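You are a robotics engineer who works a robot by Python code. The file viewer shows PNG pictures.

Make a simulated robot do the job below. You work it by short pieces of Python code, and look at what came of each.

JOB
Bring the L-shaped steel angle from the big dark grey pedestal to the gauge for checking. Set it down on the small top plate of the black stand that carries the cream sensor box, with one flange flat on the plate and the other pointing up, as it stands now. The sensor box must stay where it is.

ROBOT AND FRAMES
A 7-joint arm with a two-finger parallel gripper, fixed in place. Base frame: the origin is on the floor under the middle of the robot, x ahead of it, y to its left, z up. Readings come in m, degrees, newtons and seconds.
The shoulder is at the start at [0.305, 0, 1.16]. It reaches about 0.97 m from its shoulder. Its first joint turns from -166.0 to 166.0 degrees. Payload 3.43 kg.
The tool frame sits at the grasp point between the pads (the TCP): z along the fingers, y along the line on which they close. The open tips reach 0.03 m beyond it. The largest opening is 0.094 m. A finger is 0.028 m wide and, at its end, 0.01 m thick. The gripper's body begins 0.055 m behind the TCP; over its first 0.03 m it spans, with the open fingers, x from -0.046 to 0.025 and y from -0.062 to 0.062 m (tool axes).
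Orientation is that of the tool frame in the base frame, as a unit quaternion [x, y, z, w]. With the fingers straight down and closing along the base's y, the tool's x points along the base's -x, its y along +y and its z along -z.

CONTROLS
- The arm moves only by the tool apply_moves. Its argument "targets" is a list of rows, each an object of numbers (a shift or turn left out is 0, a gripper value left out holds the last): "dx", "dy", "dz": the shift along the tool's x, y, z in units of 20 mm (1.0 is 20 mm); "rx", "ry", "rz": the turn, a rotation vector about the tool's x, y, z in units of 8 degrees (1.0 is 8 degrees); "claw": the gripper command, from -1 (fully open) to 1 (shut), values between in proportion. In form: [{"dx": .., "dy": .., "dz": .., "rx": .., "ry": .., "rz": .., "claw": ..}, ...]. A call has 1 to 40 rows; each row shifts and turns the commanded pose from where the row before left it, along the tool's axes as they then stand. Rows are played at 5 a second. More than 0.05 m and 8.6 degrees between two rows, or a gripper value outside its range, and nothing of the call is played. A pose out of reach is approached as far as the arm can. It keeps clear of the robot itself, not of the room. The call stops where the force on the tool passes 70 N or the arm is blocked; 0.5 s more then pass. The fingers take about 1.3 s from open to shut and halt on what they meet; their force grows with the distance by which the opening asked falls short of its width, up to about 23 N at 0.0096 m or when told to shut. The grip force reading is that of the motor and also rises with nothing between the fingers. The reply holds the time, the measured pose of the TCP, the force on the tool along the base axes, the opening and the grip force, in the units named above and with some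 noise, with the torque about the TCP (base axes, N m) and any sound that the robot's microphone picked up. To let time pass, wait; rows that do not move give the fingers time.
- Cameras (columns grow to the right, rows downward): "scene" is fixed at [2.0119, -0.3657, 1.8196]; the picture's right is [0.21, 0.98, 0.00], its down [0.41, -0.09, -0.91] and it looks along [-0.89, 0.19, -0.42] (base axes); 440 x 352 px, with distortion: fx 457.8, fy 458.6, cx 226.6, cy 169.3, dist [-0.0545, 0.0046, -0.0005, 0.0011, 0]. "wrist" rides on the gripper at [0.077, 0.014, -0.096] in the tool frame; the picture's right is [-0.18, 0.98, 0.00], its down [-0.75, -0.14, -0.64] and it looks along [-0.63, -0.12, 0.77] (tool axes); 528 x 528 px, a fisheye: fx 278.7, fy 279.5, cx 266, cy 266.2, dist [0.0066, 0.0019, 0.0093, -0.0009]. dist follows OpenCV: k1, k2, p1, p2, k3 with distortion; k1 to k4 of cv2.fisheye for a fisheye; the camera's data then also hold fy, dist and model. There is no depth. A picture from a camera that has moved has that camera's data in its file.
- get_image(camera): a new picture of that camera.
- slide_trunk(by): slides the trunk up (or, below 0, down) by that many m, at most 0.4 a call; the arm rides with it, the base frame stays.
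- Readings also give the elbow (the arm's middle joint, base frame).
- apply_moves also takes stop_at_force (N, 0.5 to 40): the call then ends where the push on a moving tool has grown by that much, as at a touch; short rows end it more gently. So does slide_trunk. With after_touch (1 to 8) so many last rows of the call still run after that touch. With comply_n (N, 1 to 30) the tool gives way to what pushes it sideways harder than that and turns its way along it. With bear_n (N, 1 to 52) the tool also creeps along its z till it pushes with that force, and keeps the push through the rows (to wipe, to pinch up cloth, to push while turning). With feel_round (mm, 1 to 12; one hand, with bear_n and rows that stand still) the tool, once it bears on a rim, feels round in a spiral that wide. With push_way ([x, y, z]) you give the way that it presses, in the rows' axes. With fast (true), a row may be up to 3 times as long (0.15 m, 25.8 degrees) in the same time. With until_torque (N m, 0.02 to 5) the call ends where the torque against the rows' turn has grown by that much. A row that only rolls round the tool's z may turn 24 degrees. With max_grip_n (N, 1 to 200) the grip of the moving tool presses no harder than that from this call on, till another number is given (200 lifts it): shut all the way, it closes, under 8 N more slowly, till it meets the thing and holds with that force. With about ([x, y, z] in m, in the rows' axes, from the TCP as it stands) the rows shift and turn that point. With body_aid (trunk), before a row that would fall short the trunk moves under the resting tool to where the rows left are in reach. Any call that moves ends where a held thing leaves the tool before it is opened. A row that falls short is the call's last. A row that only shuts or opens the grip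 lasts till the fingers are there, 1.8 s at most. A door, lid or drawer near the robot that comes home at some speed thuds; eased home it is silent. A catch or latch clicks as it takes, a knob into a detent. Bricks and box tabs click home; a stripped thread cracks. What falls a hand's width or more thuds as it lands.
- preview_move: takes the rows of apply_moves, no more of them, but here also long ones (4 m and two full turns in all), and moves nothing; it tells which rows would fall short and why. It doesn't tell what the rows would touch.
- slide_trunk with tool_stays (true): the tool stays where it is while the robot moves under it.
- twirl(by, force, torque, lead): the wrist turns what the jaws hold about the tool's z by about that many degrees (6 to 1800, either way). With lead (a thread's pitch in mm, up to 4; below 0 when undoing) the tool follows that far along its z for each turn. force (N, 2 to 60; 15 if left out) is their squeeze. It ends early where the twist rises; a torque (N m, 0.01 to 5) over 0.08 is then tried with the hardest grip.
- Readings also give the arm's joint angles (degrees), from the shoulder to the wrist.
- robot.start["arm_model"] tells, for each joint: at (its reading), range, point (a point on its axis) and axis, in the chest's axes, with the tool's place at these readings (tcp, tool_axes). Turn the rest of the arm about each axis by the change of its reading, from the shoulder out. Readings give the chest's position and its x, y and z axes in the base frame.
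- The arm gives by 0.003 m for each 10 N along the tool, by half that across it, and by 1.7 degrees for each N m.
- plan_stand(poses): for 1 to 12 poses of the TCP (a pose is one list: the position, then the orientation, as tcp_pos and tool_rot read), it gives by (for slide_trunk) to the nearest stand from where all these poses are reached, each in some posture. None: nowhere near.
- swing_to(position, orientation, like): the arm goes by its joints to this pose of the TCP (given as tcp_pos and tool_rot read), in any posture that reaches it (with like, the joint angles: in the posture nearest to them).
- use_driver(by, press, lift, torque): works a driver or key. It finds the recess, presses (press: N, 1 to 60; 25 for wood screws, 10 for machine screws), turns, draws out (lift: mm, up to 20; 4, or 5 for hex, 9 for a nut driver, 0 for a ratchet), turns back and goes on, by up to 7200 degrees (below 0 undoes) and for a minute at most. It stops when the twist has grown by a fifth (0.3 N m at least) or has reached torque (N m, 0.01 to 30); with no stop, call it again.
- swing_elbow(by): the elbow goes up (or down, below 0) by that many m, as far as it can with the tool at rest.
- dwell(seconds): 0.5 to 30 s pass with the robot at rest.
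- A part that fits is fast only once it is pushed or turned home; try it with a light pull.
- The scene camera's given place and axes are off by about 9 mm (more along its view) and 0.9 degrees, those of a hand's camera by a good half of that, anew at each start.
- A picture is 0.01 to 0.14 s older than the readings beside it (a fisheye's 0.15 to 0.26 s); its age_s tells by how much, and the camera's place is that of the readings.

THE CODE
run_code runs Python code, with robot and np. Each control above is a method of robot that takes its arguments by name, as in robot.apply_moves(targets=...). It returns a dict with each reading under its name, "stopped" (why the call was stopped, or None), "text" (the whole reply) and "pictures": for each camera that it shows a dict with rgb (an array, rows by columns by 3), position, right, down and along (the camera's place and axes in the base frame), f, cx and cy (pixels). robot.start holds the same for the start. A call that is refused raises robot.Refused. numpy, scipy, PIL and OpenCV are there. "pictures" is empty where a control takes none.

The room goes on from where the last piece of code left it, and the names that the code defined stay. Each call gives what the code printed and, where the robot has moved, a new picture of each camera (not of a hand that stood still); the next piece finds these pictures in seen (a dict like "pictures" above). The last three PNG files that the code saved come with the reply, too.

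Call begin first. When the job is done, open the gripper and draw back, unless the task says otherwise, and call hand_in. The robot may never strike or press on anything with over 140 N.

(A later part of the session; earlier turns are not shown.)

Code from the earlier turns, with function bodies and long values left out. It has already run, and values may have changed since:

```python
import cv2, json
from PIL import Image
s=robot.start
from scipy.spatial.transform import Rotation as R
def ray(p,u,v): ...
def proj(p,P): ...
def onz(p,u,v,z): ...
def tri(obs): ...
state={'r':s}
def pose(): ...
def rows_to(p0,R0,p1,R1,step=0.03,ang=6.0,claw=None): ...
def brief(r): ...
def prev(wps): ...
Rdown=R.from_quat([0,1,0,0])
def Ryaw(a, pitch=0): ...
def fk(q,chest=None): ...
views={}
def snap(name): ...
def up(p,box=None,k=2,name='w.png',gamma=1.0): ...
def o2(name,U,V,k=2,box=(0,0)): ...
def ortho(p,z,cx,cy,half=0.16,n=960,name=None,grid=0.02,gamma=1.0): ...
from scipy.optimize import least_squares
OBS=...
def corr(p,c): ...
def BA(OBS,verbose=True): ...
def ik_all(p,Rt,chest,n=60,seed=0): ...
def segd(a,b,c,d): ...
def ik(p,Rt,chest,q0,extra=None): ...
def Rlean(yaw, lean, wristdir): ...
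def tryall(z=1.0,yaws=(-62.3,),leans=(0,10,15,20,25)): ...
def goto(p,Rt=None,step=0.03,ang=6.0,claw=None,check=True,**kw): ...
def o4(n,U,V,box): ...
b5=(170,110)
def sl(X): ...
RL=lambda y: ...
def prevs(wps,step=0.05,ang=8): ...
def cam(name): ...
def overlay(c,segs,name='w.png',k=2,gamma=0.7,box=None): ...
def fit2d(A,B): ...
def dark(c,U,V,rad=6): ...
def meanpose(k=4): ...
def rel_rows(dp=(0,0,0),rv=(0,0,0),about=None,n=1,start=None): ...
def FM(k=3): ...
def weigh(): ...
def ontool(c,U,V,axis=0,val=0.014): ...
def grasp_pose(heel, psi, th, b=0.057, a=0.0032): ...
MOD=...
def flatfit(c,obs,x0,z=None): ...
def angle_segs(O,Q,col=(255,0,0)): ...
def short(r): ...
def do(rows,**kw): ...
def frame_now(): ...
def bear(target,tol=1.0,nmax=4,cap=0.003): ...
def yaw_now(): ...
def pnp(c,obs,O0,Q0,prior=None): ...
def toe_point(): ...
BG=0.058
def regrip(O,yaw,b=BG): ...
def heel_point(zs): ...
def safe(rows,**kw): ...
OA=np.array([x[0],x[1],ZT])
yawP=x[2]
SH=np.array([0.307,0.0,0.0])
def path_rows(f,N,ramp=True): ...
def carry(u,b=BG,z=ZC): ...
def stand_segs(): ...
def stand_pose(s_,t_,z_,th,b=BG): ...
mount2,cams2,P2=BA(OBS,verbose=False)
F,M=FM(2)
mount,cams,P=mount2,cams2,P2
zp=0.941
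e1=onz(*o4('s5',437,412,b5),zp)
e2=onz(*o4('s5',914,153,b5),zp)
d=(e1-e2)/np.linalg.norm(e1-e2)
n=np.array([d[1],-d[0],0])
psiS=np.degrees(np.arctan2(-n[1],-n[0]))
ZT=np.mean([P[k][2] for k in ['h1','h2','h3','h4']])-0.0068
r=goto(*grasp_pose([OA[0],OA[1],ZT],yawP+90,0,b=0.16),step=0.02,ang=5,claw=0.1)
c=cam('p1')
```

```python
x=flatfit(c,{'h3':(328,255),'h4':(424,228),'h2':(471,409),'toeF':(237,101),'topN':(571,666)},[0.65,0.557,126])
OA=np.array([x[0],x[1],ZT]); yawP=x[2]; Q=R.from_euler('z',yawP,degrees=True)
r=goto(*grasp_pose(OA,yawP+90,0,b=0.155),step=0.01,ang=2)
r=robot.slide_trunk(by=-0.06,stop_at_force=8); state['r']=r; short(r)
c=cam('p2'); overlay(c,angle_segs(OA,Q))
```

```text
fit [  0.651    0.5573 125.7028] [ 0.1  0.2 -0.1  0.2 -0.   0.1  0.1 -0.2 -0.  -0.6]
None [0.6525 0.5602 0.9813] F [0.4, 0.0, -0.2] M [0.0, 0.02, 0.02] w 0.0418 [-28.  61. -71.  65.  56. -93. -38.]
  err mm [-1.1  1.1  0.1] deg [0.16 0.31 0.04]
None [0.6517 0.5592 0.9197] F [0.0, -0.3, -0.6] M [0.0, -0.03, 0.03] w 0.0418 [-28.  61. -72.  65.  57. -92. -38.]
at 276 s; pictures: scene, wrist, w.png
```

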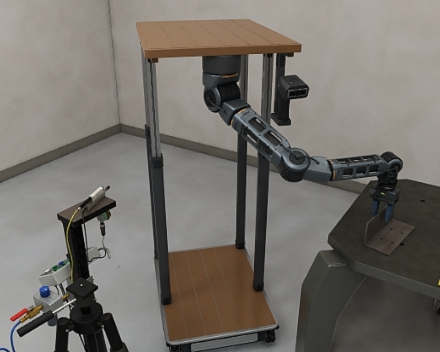

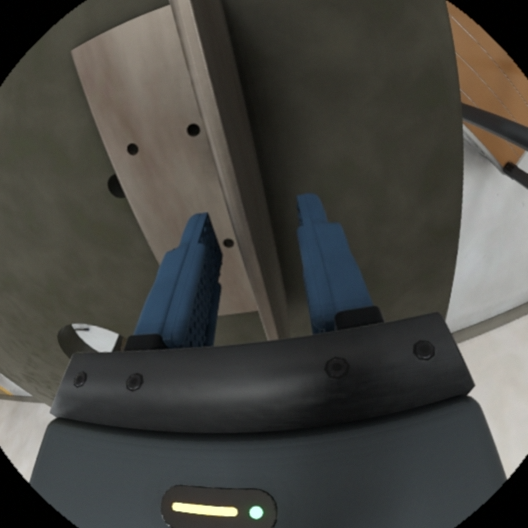

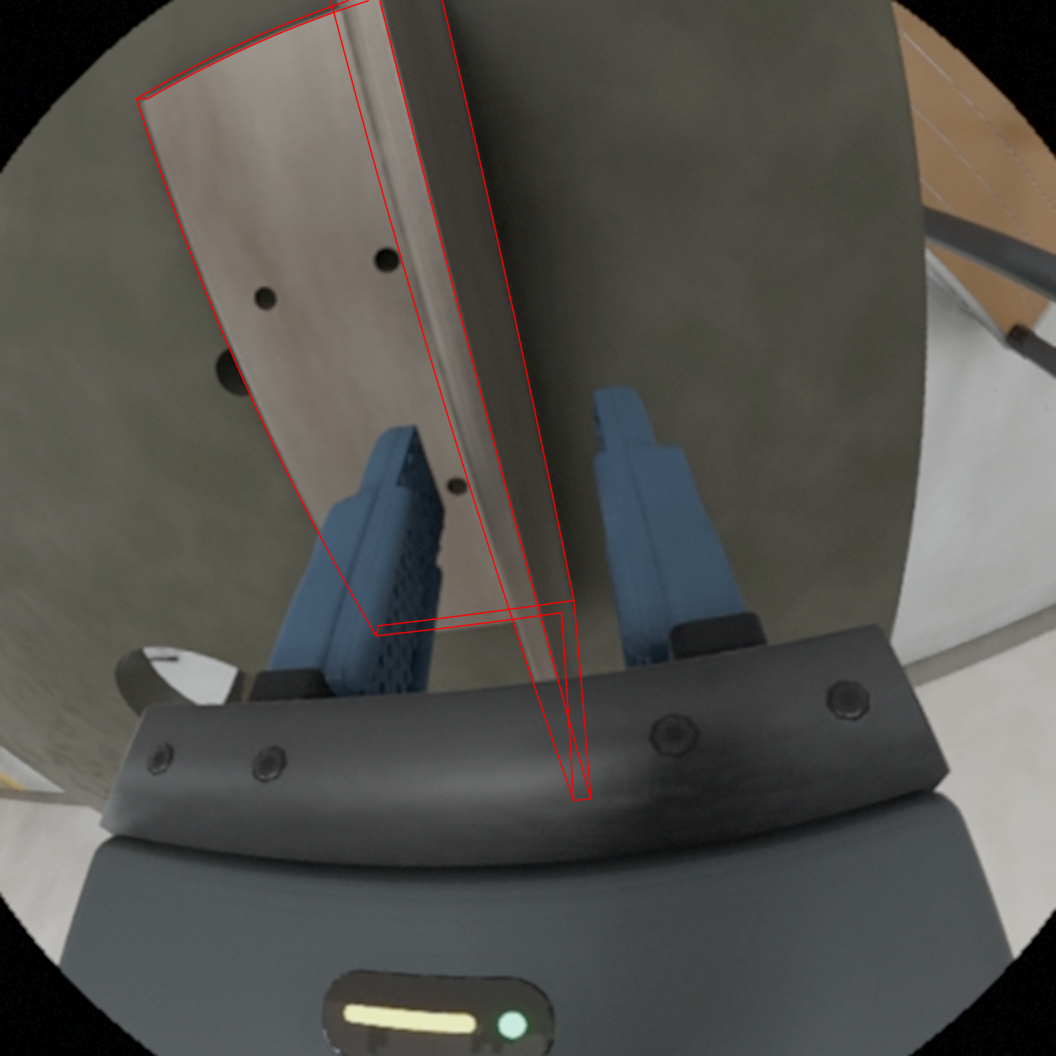

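```python
BG=0.055
r=robot.slide_trunk(by=-0.036,stop_at_force=6); state['r']=r; short(r)
regrip(OA,yawP,b=BG)
cg=cam('p3'); Pg,Rg=pose(); print(heel_point(ZT)[0]-OA,heel_point(ZT)[1])
r=do(rel_rows(dp=(0,0,0.002)))
for tgt in (10,24,38,50):
    q,b=heel_point(ZT); p0,h,ua,th=frame_now()
    r=safe(rel_rows(rv=-ua*(tgt-th),about=q,n=8))
    if r is None or r['stopped'] or r['grip_width']>0.014: break
    F,M=FM(1); print('   ',F,M,heel_point(ZT),frame_now()[3])
c=cam('p4')
Image.fromarray(np.hstack([cv2.resize((255*(x_['rgb'][0:360,30:380]/255.)**0.7).astype(np.uint8),None,fx=2,fy=2,interpolation=cv2.INTER_CUBIC) for x_ in (cg,c)])).save('a.png')
```

```text
None [0.6518 0.5593 0.8867] F [-0.4, -0.1, 0.3] M [0.01, 0.0, 0.0] w 0.0418 [-28.  61. -72.  65.  57. -92. -38.]
None [0.6532 0.5597 0.8802] F [0.1, -0.1, -0.6] M [0.02, -0.03, -0.01] w 0.0418 [-28.  61. -72.  64.  56. -92. -38.]
  err mm [-0.4  0.6 -1. ] deg [-0.05 -0.1   0.14]
None [0.6527 0.5597 0.8809] F [0.2, 0.7, 0.5] M [-0.01, 0.01, -0.02] w 0.0136 [-28.  61. -72.  64.  56. -92. -38.]
None [0.6538 0.5595 0.8813] F [-2.7, -2.6, 0.0] M [0.05, -0.07, -0.02] w 0.0112 [-28.  61. -72.  64.  56. -92. -38.]
(array([-2.81, -2.99,  0.4 ]), array([ 0.06, -0.03, -0.02]))
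[0.0003 0.0004 0.    ] 0.0550773330789327
None [0.6538 0.5595 0.8813] F [-2.7, -4.0, -3.4] M [0.13, -0.08, -0.04] w 0.0112 [-28.  61. -72.  64.  56. -92. -38.]
None [0.646  0.5539 0.88  ] F [2.8, -1.1, -5.5] M [-0.27, 0.43, 0.07] w 0.0112 [-24.  59. -75.  75.  48. -90. -32.]
    [ 2.16 -0.46 -6.22] [-0.27  0.47 -0.06] (array([0.6501, 0.5568, 0.8262]), np.float64(0.05390957113572403)) 8.620093209463503
None [0.6357 0.5458 0.8782] F [2.2, 0.4, -0.2] M [-0.03, 0.49, 0.04] w 0.0112 [-18.  55. -82.  88.  32. -86. -24.]
    [ 1.    0.44 -0.26] [-0.06  0.4   0.14] (array([0.6519, 0.5575, 0.8262]), np.float64(0.05554803632627034)) 24.481073191394508
None [0.6257 0.5396 0.8713] F [0.5, 0.2, -1.7] M [-0.09, 0.34, 0.18] w 0.0112 [-14.  53. -90.  96.  16. -83. -16.]
    [ 0.19 -0.46 -1.03] [-0.04  0.34  0.18] (array([0.651 , 0.5577, 0.8262]), np.float64(0.05458472028572276)) 38.00596893462529
None [0.6199 0.5348 0.864 ] F [0.0, -1.3, -3.4] M [-0.13, 0.3, 0.28] w 0.0112 [-12.  50. -96.  99.   0. -80. -10.]
    [-0.43 -0.97 -2.69] [-0.18  0.25 -0.06] (array([0.6523, 0.5581, 0.8262]), np.float64(0.05497164628311415)) 50.151741662863074
at 293 s; pictures: scene, wrist, a.png
```

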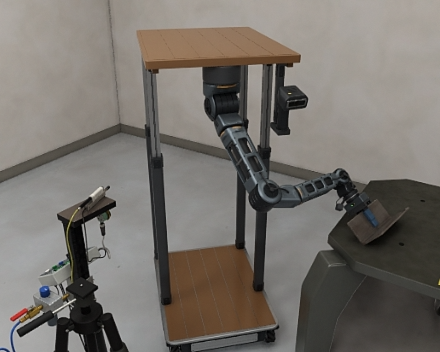

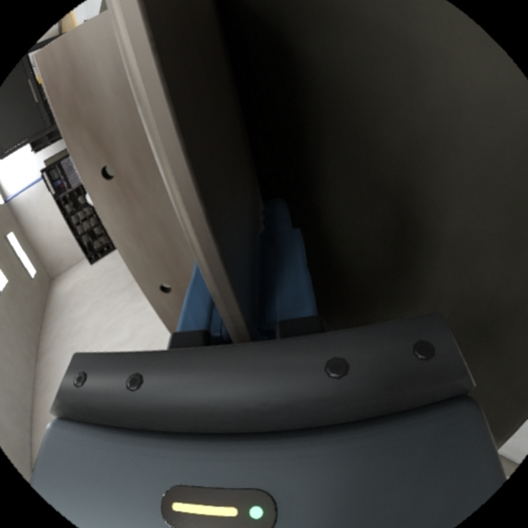

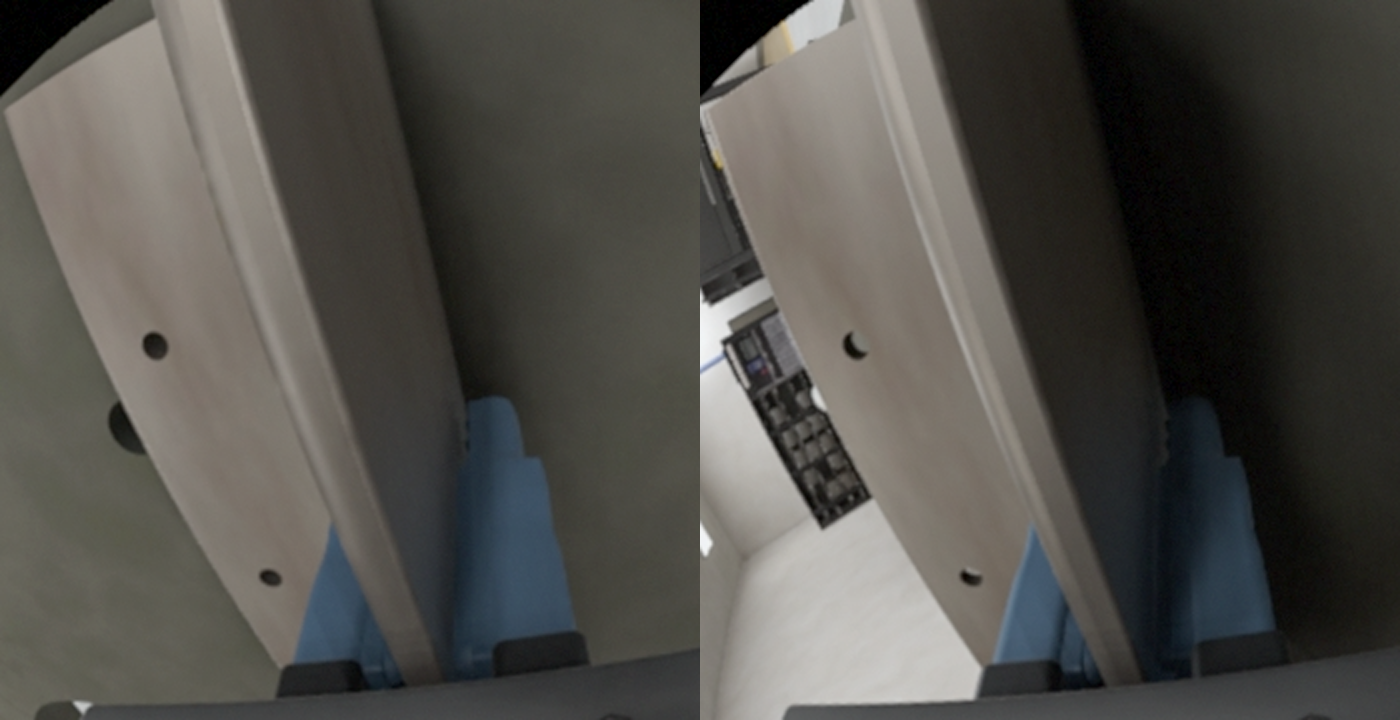

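```python
def sbs(cs,name='a.png',box=(30,0,380,360)):
    Image.fromarray(np.hstack([cv2.resize((255*(x_['rgb'][box[1]:box[3],box[0]:box[2]]/255.)**0.7).astype(np.uint8),None,fx=2,fy=2,interpolation=cv2.INTER_CUBIC) for x_ in cs])).save(name)
def heel_est(b=None):
    p0,R0=pose(); return p0+R0.apply([0,0.0032,BG if b is None else b])
r=do(rel_rows(dp=(0,0,0.006),n=6)); print(FM(1),heel_est())
r=do(rel_rows(dp=(0,0,0.008),n=8)); print(FM(2),heel_est(),frame_now()[3])
c1=cam('p5'); r=robot.dwell(seconds=5); print(r['mean force']); c2=cam('p6')
sbs([c1,c2])
def edge_track(c):
    # column of the flange's top outer edge on two rows, and of the toe edge
    g=cv2.GaussianBlur(c['rgb'].astype(float).mean(2),(0,0),1.0); out=[]
    for row,lo,hi in ((40,135,185),(200,185,225)):
        dg=-np.gradient(g[row-2:row+3].mean(0))[lo:hi]; i=np.argmax(dg); i=min(max(i,1),len(dg)-2)
        out.append(lo+i+0.5*(dg[i-1]-dg[i+1])/(dg[i-1]-2*dg[i]+dg[i+1]))
    return np.round(out,2)
for k in ('p3','p4','p5','p6'): print(k,edge_track(views[k]))
```

```text
None [0.6199 0.5352 0.8673] F [0.0, -0.3, -16.1] M [-0.37, 0.55, -0.04] w 0.0128 [-12.  50. -95.  99.   1. -81. -10.]
(array([  0.88,   0.49, -15.36]), array([-0.41,  0.6 , -0.04])) [0.6522 0.5582 0.8293]
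None [0.6201 0.5355 0.8742] F [-0.4, -0.3, -18.0] M [-0.52, 0.65, -0.02] w 0.0144 [-12.  50. -95. 100.   2. -82. -11.]
(array([ -0.05 ,   0.125, -18.295]), array([-0.515,  0.65 ,  0.005])) [0.6523 0.5574 0.8375] 49.14442690595093
[0.06, 0.08, -18.23]
p3 [151.04 200.84]
p4 [148.37 198.8 ]
p5 [ 79.12 186.54]
p6 [110.76 186.58]
at 304 s; pictures: scene, wrist, a.png
```

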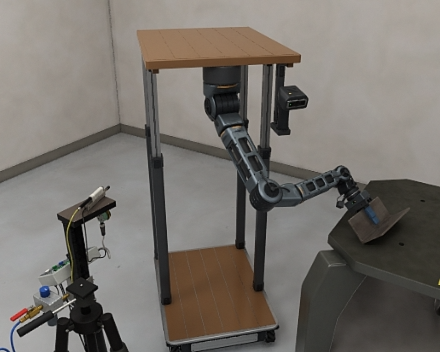

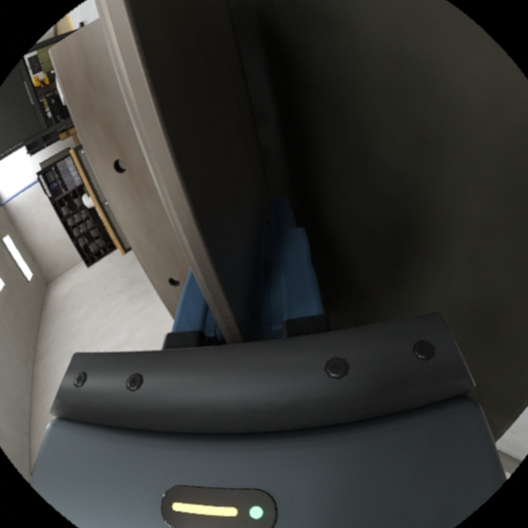

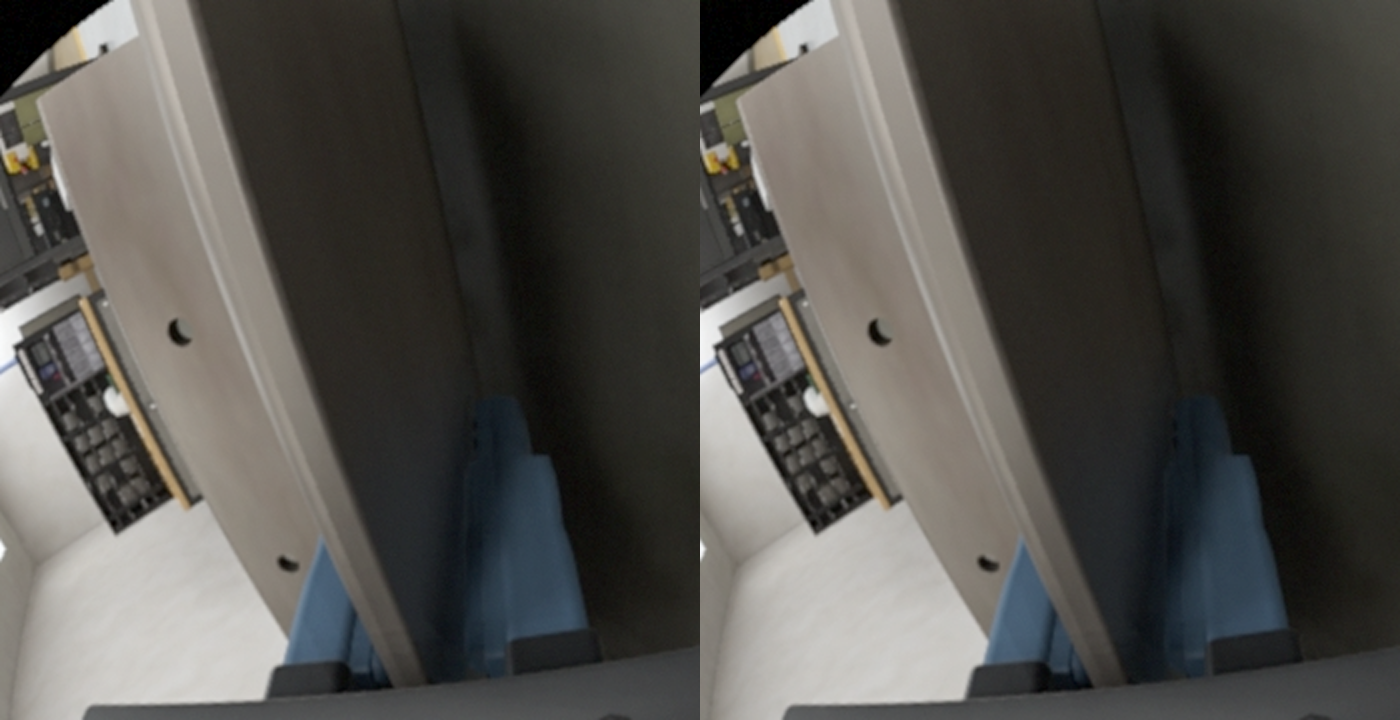

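```python
def rep():
    F,M=FM(2); p0,h,ua,th=frame_now()
    print('   Fz %.1f Fout %.1f Flong %.1f  Mtoe-down %.2f  w %.4f grip %.1f tilt %.1f'%(F[2],F@h,F@ua,M@ua,state['r']['grip_width'],state['r']['gripper_force'],th),p0)
    return F,M
for i in range(3):
    r=do(rel_rows(dp=(0,0,0.003),n=3)); F,M=rep()
    if r['grip_width']>0.019: break
c3=cam('p7'); sbs([c2,c3])
```

```text
None [0.6209 0.5361 0.8789] F [-0.5, 0.3, -18.0] M [-0.49, 0.63, -0.01] w 0.0144 [-12.  51. -94. 100.   2. -82. -11.]
   Fz -18.4 Fout 0.1 Flong 0.2  Mtoe-down 0.83  w 0.0144 grip 23.0 tilt 49.1 [0.6211 0.5356 0.8784]
None [0.62   0.5346 0.8812] F [-0.6, 0.0, -19.3] M [-0.48, 0.69, 0.01] w 0.0144 [-12.  51. -94. 100.   2. -82. -11.]
   Fz -18.5 Fout 0.0 Flong 0.1  Mtoe-down 0.82  w 0.0144 grip 23.1 tilt 49.1 [0.62   0.5347 0.8811]
None [0.6163 0.5341 0.888 ] F [0.7, 0.5, -25.3] M [-0.52, 0.67, -0.01] w 0.0144 [-12.  52. -95. 102.   2. -84. -11.]
   Fz -24.4 Fout -0.2 Flong -0.3  Mtoe-down 0.82  w 0.0144 grip 23.2 tilt 50.8 [0.6165 0.5342 0.8878]
at 311 s; pictures: scene, wrist, a.png
```

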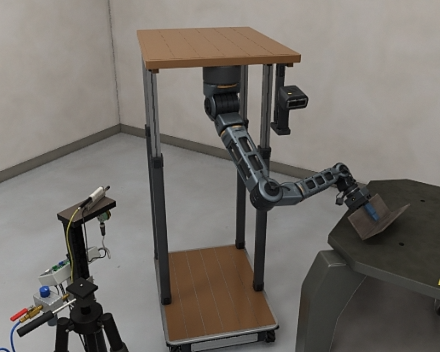

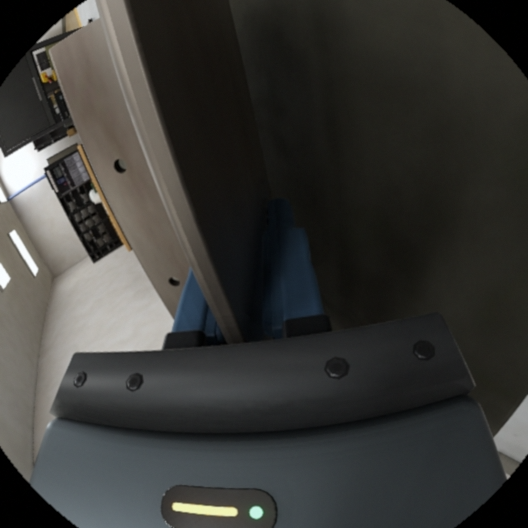

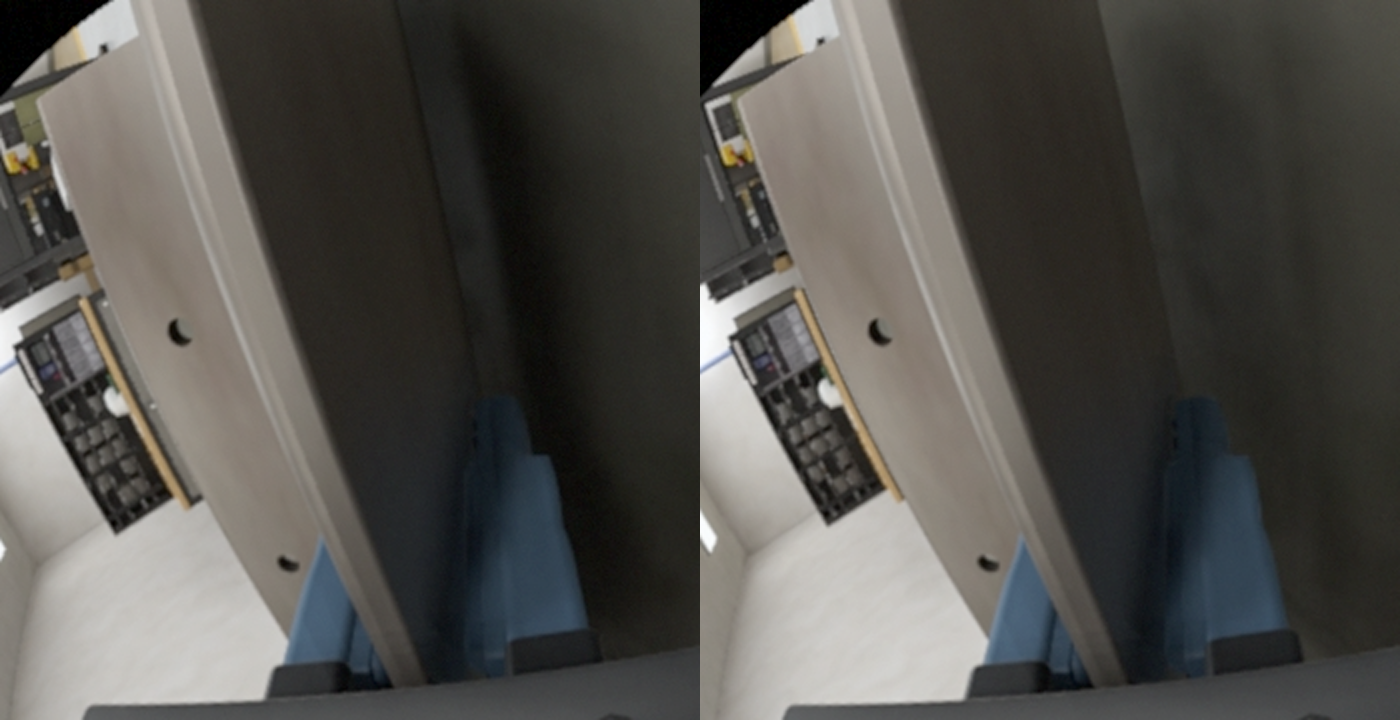

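```python
r=robot.dwell(seconds=6); print(r['mean force'],r['moment'],r['grip_width']); state['r']=r
c4=cam('p8'); p0,R0=meanpose(2)
# camera in the tool frame (averaged over pictures is not needed: use the nominal mount)
def toolcam(c):
    q=dict(c); q['position']=np.array([0.077,0.014,-0.096]); 
    return q
Wt=views['w0']; R00=R.from_quat(s['tool_rot'])
Mc=R00.inv().apply(np.array([Wt['right'],Wt['down'],Wt['along']])); print(Mc)
def tcam(name):
    q=dict(views[name]); q['position']=np.array([0.077,0.014,-0.096]); q['right'],q['down'],q['along']=Mc
    return corr(q,mount)
Qn=Rdown.inv()   # angle's axes in the tool frame when upright
On=np.array([0,0.0032,BG])
def inhand(name,pts,edges,O0=On,Q0=Qn):
    c=tcam(name); L=np.linspace(-.14,.14,300)
    E={'topout':(0,.102),'heel':(0,0),'toe':(-.1016,.0035)}
    def res(x):
        Q=R.from_rotvec(x[3:])*Q0; O=O0+x[:3]; e=[]
        for k,uv in pts.items(): e+=list(proj(c,Q.apply(MOD[k])+O)[0]-o2(c,*uv)[1:])
        for k,uvs in edges.items():
            line=proj(c,Q.apply(np.stack([L,L*0+E[k][0],L*0+E[k][1]],1))+O); 
            for uv in uvs:
                u=np.array(o2(c,*uv)[1:]); i=np.clip(np.argmin(np.linalg.norm(line-u,axis=1)),1,298)
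                t=line[i+1]-line[i-1]; t/=np.linalg.norm(t); e.append((u-line[i])@[t[1],-t[0]])
        return np.array(e)
    so=least_squares(res,np.zeros(6),x_scale=[.001]*3+[.01]*3,diff_step=None)
    O=O0+so.x[:3]; Q=R.from_rotvec(so.x[3:])*Q0
    print(name,'heel in tool',O,'rot',np.degrees((Q*Qn.inv()).as_rotvec()).round(2),'res',so.fun.round(1))
    return O,Q
up(views['p3'],gamma=0.6,name='a.png'); up(views['p8'],gamma=0.5,name='b.png')
```

```text
[0.07, 0.03, -24.51] [-0.5, 0.66, 0.0] 0.0144
[[-0.1831  0.9831 -0.001 ]
 [-0.753  -0.1408 -0.6428]
 [-0.6319 -0.117   0.766 ]]
at 318 s; pictures: scene, wrist, a.png, b.png
```

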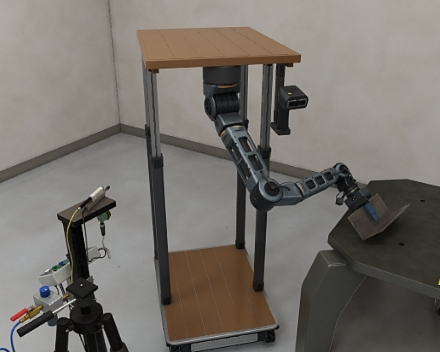

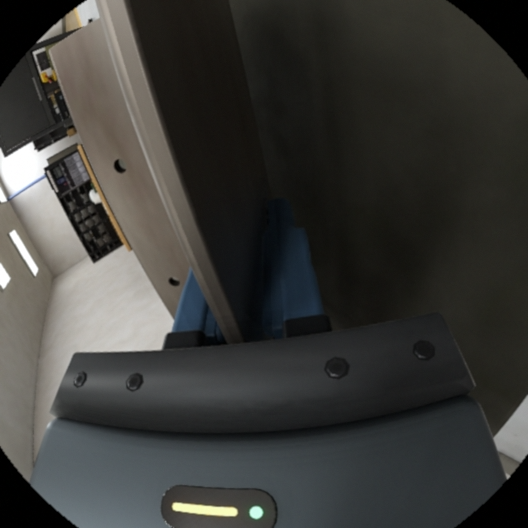

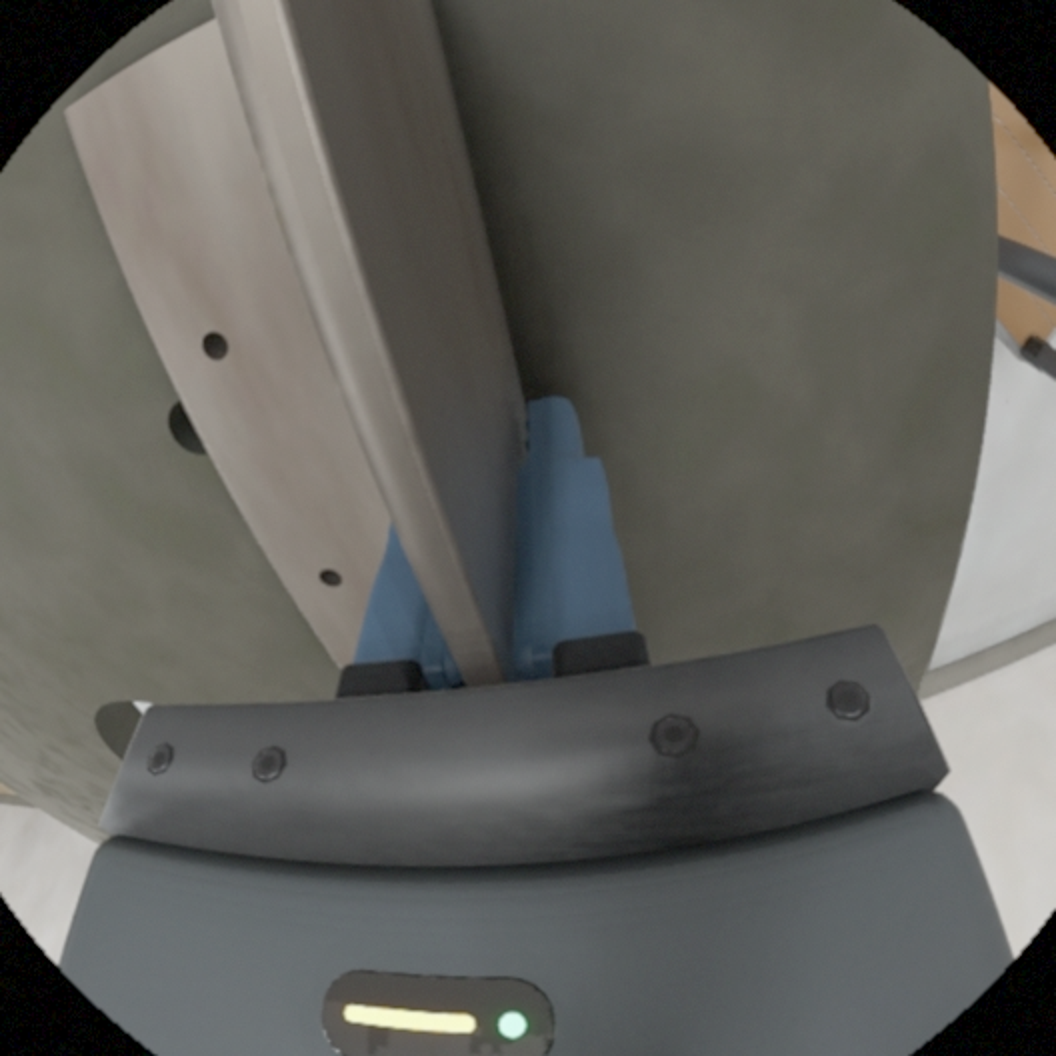

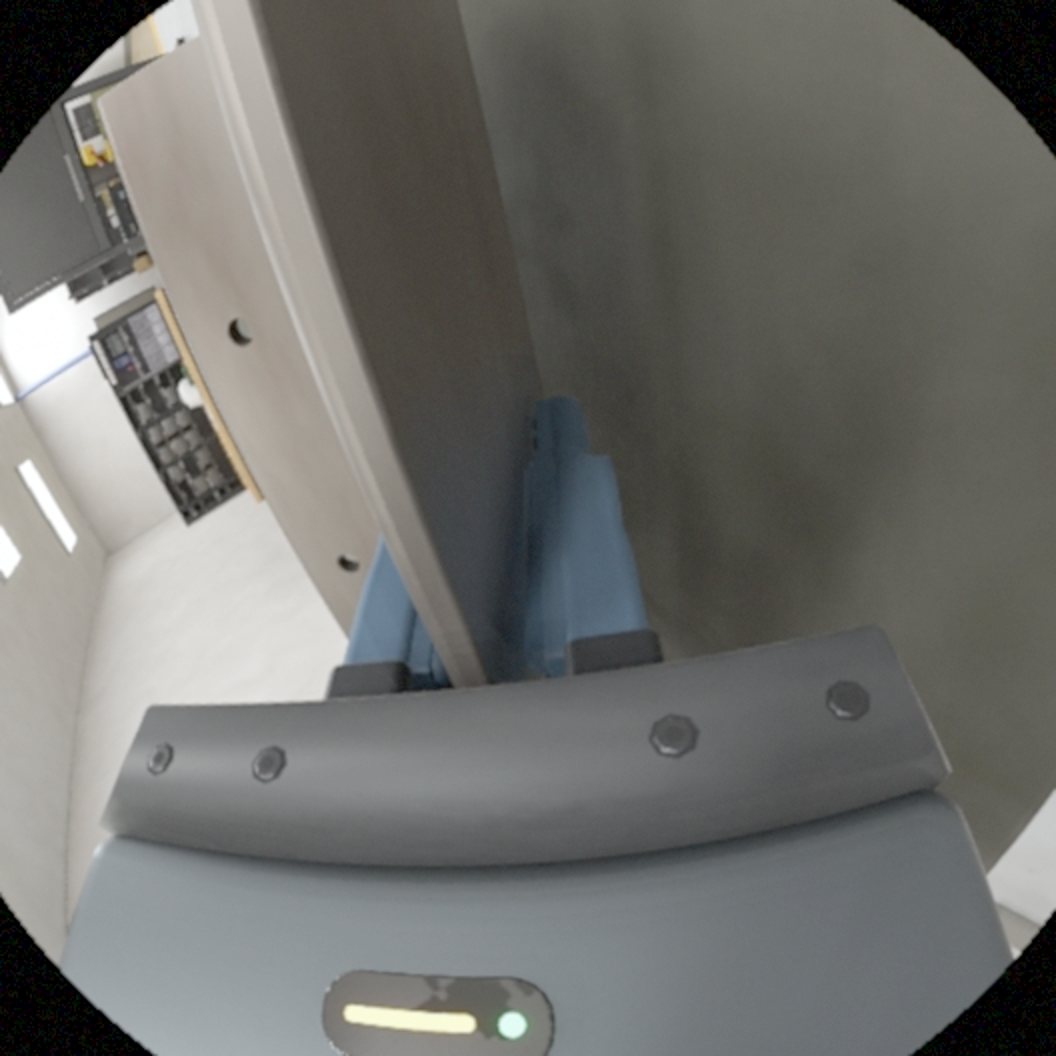

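```python
def edge_at(name,U,V,w=4):
    g=cv2.GaussianBlur(np.sqrt(views[name]['rgb'].astype(float).mean(2)),(0,0),0.8)
    u,v=int(round((U+.5)/2-.5)),int(round((V+.5)/2-.5))
    dg=np.abs(np.gradient(g[v-1:v+2].mean(0)))[u-w:u+w+1]; i=int(np.clip(np.argmax(dg),1,2*w-1))
    den=dg[i-1]-2*dg[i]+dg[i+1]; uu=u-w+i+(0.5*(dg[i-1]-dg[i+1])/den if den<0 else 0)
    return (uu*2+.5,v*2+.5)
E_=lambda nm,l:[edge_at(nm,*uv) for uv in l]
O3,Q3=inhand('p3',{'h3':(215,346),'h1':(330,577),'toeF':(66,110)},{'topout':E_('p3',[(293,20),(350,240),(415,420),(495,660)]),'heel':E_('p3',[(438,20),(480,210),(518,370)])})
O8,Q8=inhand('p8',{'h3':(240,331),'h1':(348,563),'toeF':(100,99)},{'topout':E_('p8',[(261,20),(326,240),(392,420),(478,660)]),'heel':E_('p8',[(463,20),(503,210),(538,370)])})
overlay(tcam('p8'),angle_segs(O8,Q8),gamma=0.5)
def angle_world(O,Q):
    p0,R0=pose(); Ow=p0+R0.apply(O); Qw=R0*Q
    print('   heel',Ow,'tilt %.1f'%-np.degrees(np.arcsin(Qw.apply([0,1,0])[2])),'slope %.1f'%np.degrees(np.arcsin(Qw.apply([1,0,0])[2])),'yaw %.1f'%np.degrees(np.arctan2(*Qw.apply([1,0,0])[[1,0]])))
    return Ow,Qw
angle_world(O8,Q8);
```

```text
p3 heel in tool [-0.0007  0.0026  0.0544] rot [-0.03  0.2   0.17] res [-0.5 -0.1 -0.1 -0.   0.2  0.2 -0.4  0.6  0.5 -1.  -0.5 -0.1  0.3]
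p8 heel in tool [-0.      0.0087  0.0543] rot [-4.66 -0.16 -0.17] res [-0.4 -0.   0.1 -0.3 -0.   0.4 -0.6 -0.3  1.5 -0.7  0.  -0.2 -0.2]
   heel [0.6462 0.5554 0.8467] tilt 46.1 slope -0.2 yaw 125.9
at 318 s; pictures: w.png
```

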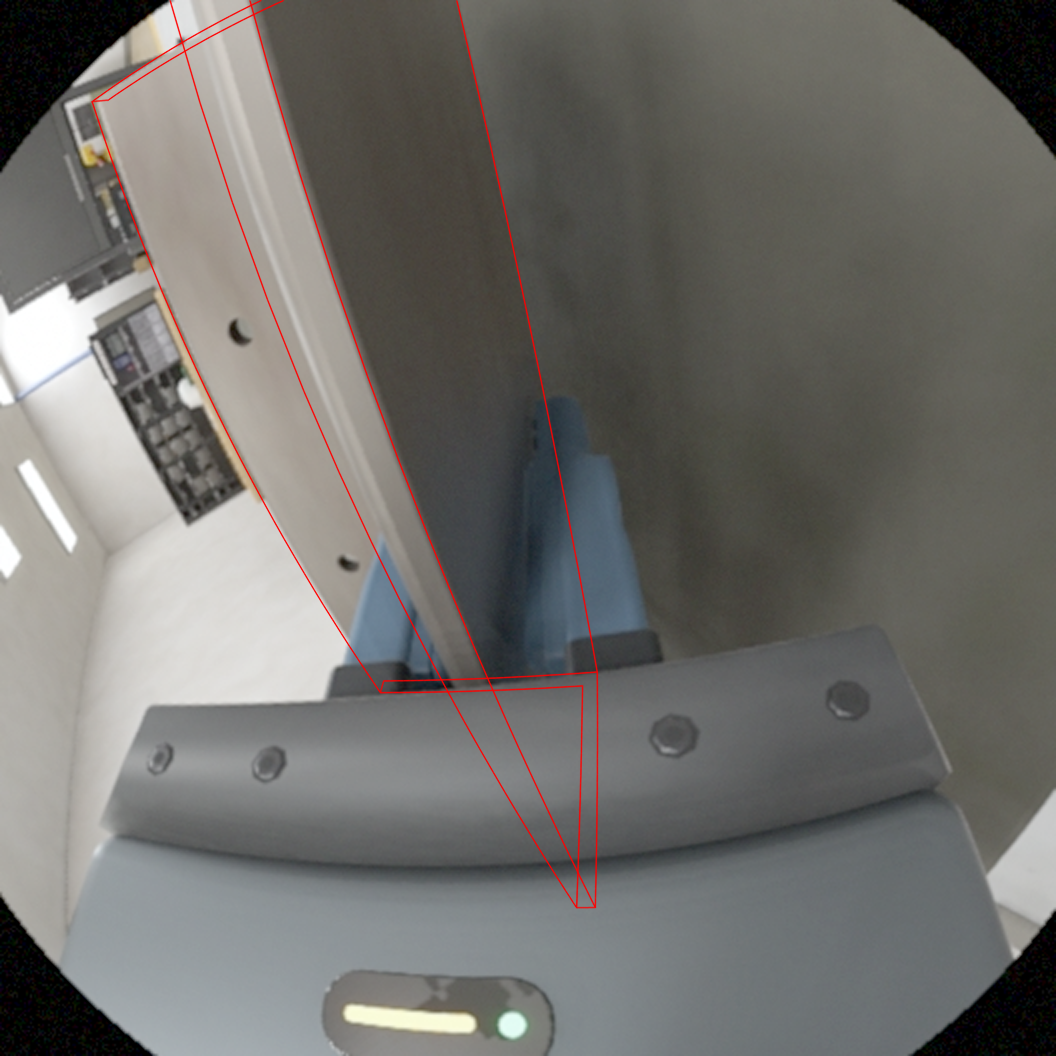

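```python
def track(name):
    snap(name)
    return np.array([edge_at(name,*uv,w=8)[0] for uv in [(261,20),(326,240),(392,420),(478,660)]]).round(1)
print(track('t0'))
r=do(rel_rows(dp=(0,0,-0.010),n=8)); rep(); Ow,Qw=angle_world(O8,Q8)
for tgt in (46,42):
    p0,h,ua,th=frame_now()
    r=do(rel_rows(rv=-ua*(tgt-th),about=Ow,n=5)); rep(); robot.dwell(seconds=2); print(track('t%d'%tgt)); Ow,Qw=angle_world(O8,Q8)
sbs([views['p8'],views['t42']])
```

```text
[253.7 320.  382.5 478.1]
None [0.6186 0.5331 0.8808] F [0.0, -0.1, -24.3] M [-0.5, 0.66, 0.0] w 0.0144 [-11.  51. -96. 101.   1. -82. -10.]
   Fz -24.4 Fout 0.2 Flong 0.0  Mtoe-down 0.82  w 0.0144 grip 22.7 tilt 50.8 [0.6186 0.5332 0.8807]
   heel [0.6483 0.5544 0.8396] tilt 46.1 slope -0.2 yaw 125.9
None [0.6214 0.536  0.883 ] F [0.4, 1.0, -24.3] M [-0.48, 0.65, 0.0] w 0.0144 [-12.  52. -93. 100.   7. -83. -12.]
   Fz -24.2 Fout 0.3 Flong -0.2  Mtoe-down 0.84  w 0.0144 grip 23.0 tilt 45.9 [0.621  0.5361 0.8828]
[254.5 320.5 383.1 478. ]
   heel [0.6476 0.5554 0.8387] tilt 41.2 slope 0.1 yaw 125.9
None [0.6238 0.5363 0.8854] F [-1.7, 0.5, -24.2] M [-0.47, 0.67, -0.02] w 0.0144 [-13.  52. -91.  99.  12. -84. -15.]
   Fz -24.3 Fout 0.1 Flong 0.1  Mtoe-down 0.84  w 0.0144 grip 22.9 tilt 42.1 [0.6237 0.5361 0.8851]
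[254.9 320.9 383.3 478.7]
   heel [0.6481 0.5535 0.839 ] tilt 37.4 slope -0.1 yaw 125.8
at 332 s; pictures: scene, wrist, a.png
```

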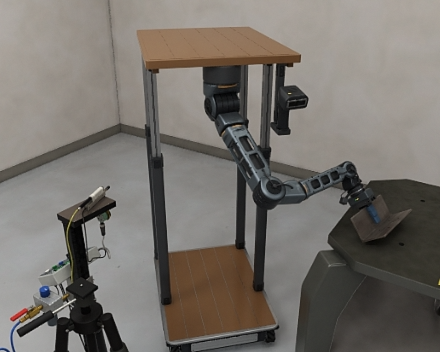

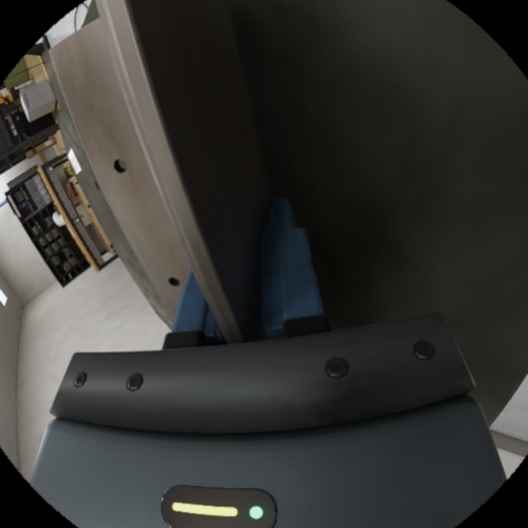

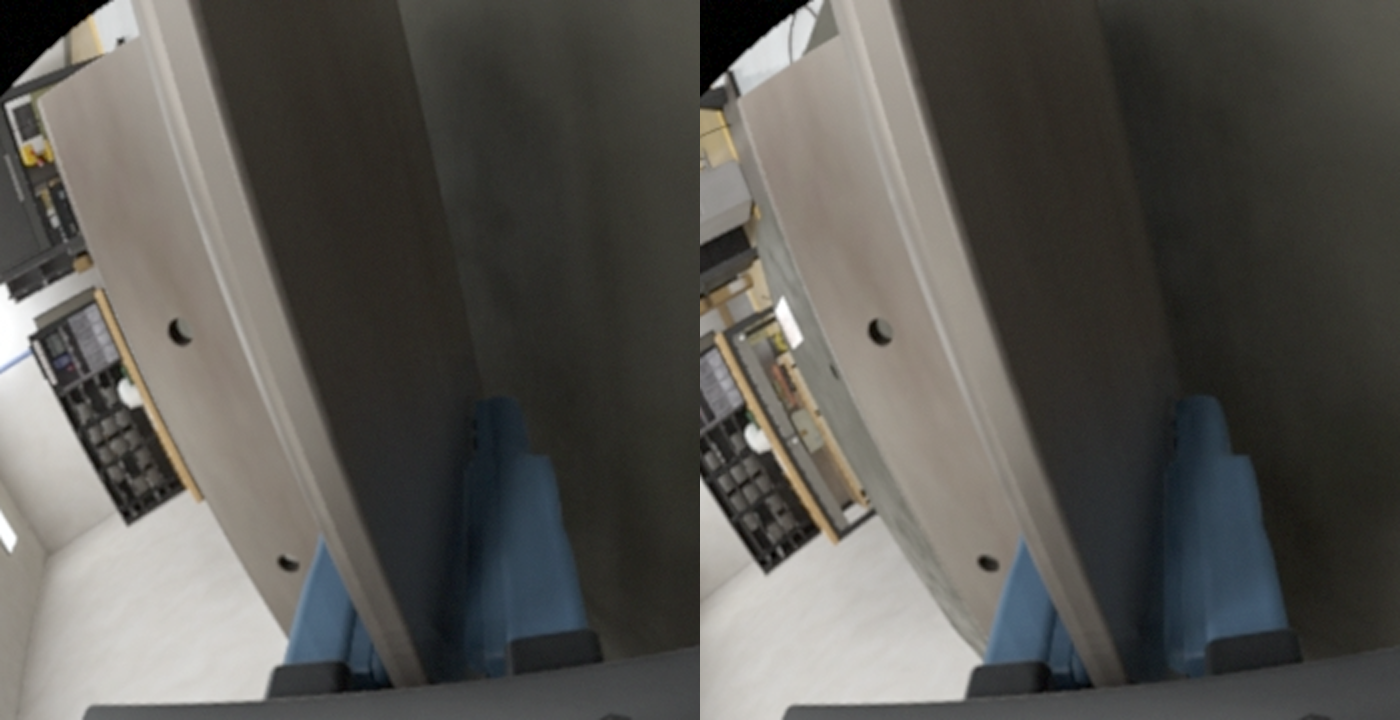

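```python
p0,h,ua,th=frame_now()
r=do(rel_rows(dp=(0,0,0.008),rv=-ua*(56-th),about=Ow,n=12)); rep(); print(track('t56')); Ow,Qw=angle_world(O8,Q8)
def line_rows(dp,N):
    p0,R0=pose(); return path_rows(lambda u:(p0+np.array(dp)*u,R0),N)
r=do(line_rows(ua*0.04,8)); r=do(line_rows(-ua*0.04,8)); rep(); print(track('t56b'))
r=robot.slide_trunk(by=0.02); state['r']=r; rep(); print(track('t56c'),r['chest position']); Ow,Qw=angle_world(O8,Q8)
```

```text
None [0.6144 0.5328 0.8847] F [-0.2, -0.6, -23.4] M [-0.51, 0.61, -0.02] w 0.0144 [-10.  50. -98. 102.  -6. -82.  -8.]
   Fz -24.2 Fout -0.2 Flong 0.0  Mtoe-down 0.84  w 0.0144 grip 23.0 tilt 56.1 [0.6145 0.5324 0.8845]
[253.8 320.  382.5 478.3]
   heel [0.6471 0.5558 0.847 ] tilt 51.4 slope -0.1 yaw 125.9
None [0.5924 0.5632 0.8835] F [-0.7, -0.3, -22.8] M [-0.52, 0.65, 0.0] w 0.0144 [-18.  50. -94.  98.  -6. -83.  -7.]
None [0.6148 0.5316 0.8836] F [1.0, 0.3, -24.0] M [-0.52, 0.64, 0.02] w 0.0144 [-11.  50. -98. 102.  -6. -82.  -7.]
   Fz -24.6 Fout 0.1 Flong -0.2  Mtoe-down 0.82  w 0.0144 grip 23.1 tilt 56.1 [0.615  0.5311 0.8837]
[253.8 320.  382.6 478.6]
   Fz -24.4 Fout 0.2 Flong -0.2  Mtoe-down 0.84  w 0.0144 grip 22.8 tilt 56.1 [0.6156 0.5317 0.9042]
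[253.8 320.1 382.6 478.4] [0.3069, 0.0023, 1.2976]
   heel [0.6482 0.5551 0.8667] tilt 51.4 slope -0.1 yaw 126.0
at 344 s; pictures: scene, wrist
```

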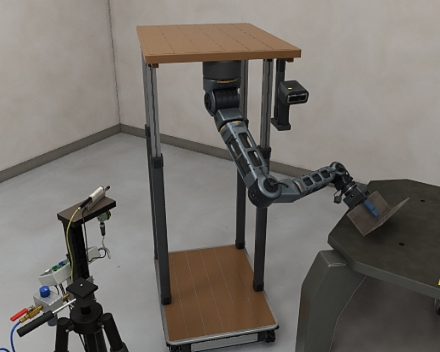

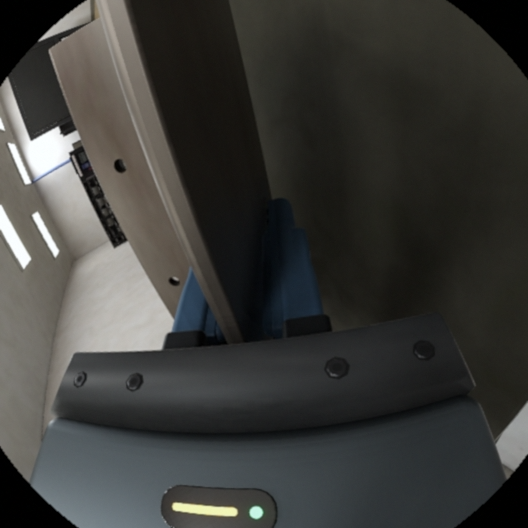

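```python
THC=56
heelS=e1+0.033*d+0.074*n
azP=np.degrees(np.arctan2(*(OA-SH)[[1,0]])); rhoP=np.hypot(*(OA-SH)[:2])
azS=np.degrees(np.arctan2(*(heelS-SH)[[1,0]])); rhoS=np.hypot(*(heelS-SH)[:2])
def carry(u,z=1.05):
    az=azP+(azS-azP)*u; rho=rhoP+(rhoS-rhoP)*u-0.04*np.sin(np.pi*u); psi=(yawP+90)+(psiS-(yawP+90))*u
    hp=SH+np.array([rho*np.cos(np.radians(az)),rho*np.sin(np.radians(az)),z])
    return grasp_pose(hp,psi,THC,b=BG)
def smooth_to(p,Rt,N,**kw):
    p0,R0=pose(); rv=(R0.inv()*Rt).as_rotvec()
    return safe(path_rows(lambda u:(p0+(np.array(p)-p0)*u,R0*R.from_rotvec(rv*u)),N),**kw)
T0=track('t_ref')
def gripok(nm):
    t_=track(nm); w=state['r']['grip_width']; print('   grip',(t_-T0).round(1),w,state['r']['elbow'])
    return np.abs(t_-T0).max()<3 and abs(w-0.0144)<0.001
r=robot.slide_trunk(by=0.07); state['r']=r; short(r)
if gripok('k0'):
    r=smooth_to(*carry(0),24)
    if r and gripok('k1'):
        r=safe(path_rows(lambda u:carry(0.25*u),32)); gripok('k2')
```

```text
None [0.6147 0.5316 0.9754] F [-0.1, 1.0, -23.0] M [-0.49, 0.65, 0.01] w 0.0144 [-11.  51. -98. 102.  -6. -82.  -7.]
   grip [ 0.   0.  -0.2 -0.4] 0.0144 [0.601, 0.0942, 1.1075]
None [0.6158 0.5316 1.0826] F [-0.6, 0.5, -23.3] M [-0.48, 0.64, -0.01] w 0.0144 [-12.  56. -90. 112.   3. -92. -13.]
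   grip [ 0.2  0.2 -0.3  0.2] 0.0144 [0.6243, 0.1103, 1.1476]
None [0.8352 0.257  1.0832] F [2.0, -0.2, -24.1] M [0.04, 0.86, -0.03] w 0.0144 [ 22.  55. -90. 115.   1. -99. -11.]
   grip [-0.4 -1.1 -2.7 -0.9] 0.0144 [0.6245, -0.0869, 1.1356]
at 359 s; pictures: scene, wrist
```

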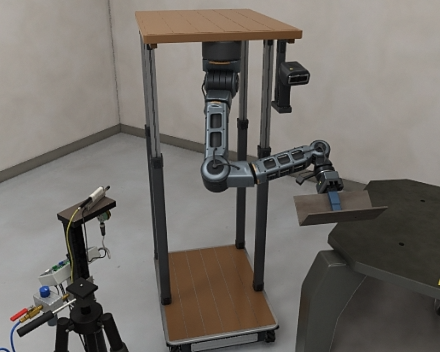

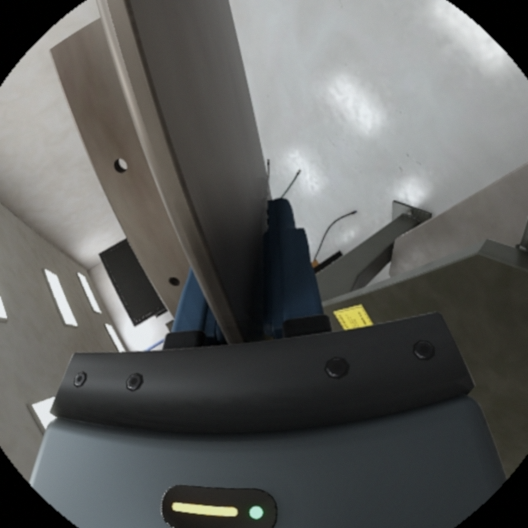

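```python
def gripok(nm):
    t_=track(nm); w=state['r']['grip_width']; print('   grip',(t_-T0).round(1),w,state['r']['elbow'])
    return np.median(np.abs(t_-T0))<4 and abs(w-0.0144)<0.001
for a in (0.25,0.5):
    r=safe(path_rows(lambda u:carry(a+0.25*u),32))
    if r is None or r['stopped'] or not gripok('k%g'%a): break
print(pose()[0]-carry(a+0.25)[0])
sbs([views['t_ref'],views['k%g'%a]])
```

```text
None [ 0.876  -0.081   1.0858] F [1.0, 0.6, -24.1] M [0.55, 0.65, -0.02] w 0.0144 [  55.   54.  -90.  116.   -1. -104.   -8.]
   grip [-1.  -2.9 -2.2 -2.1] 0.0144 [0.5265, -0.2424, 1.1349]
None [ 0.7419 -0.3934  1.0872] F [-0.5, -0.8, -23.3] M [0.81, 0.2, 0.0] w 0.0144 [  86.   54.  -88.  112.   -2. -107.   -7.]
   grip [-1.7 -1.8 -2.4 -1.9] 0.0144 [0.3684, -0.323, 1.137]
[-0.001   0.0006  0.0038]
at 374 s; pictures: scene, wrist, a.png
```

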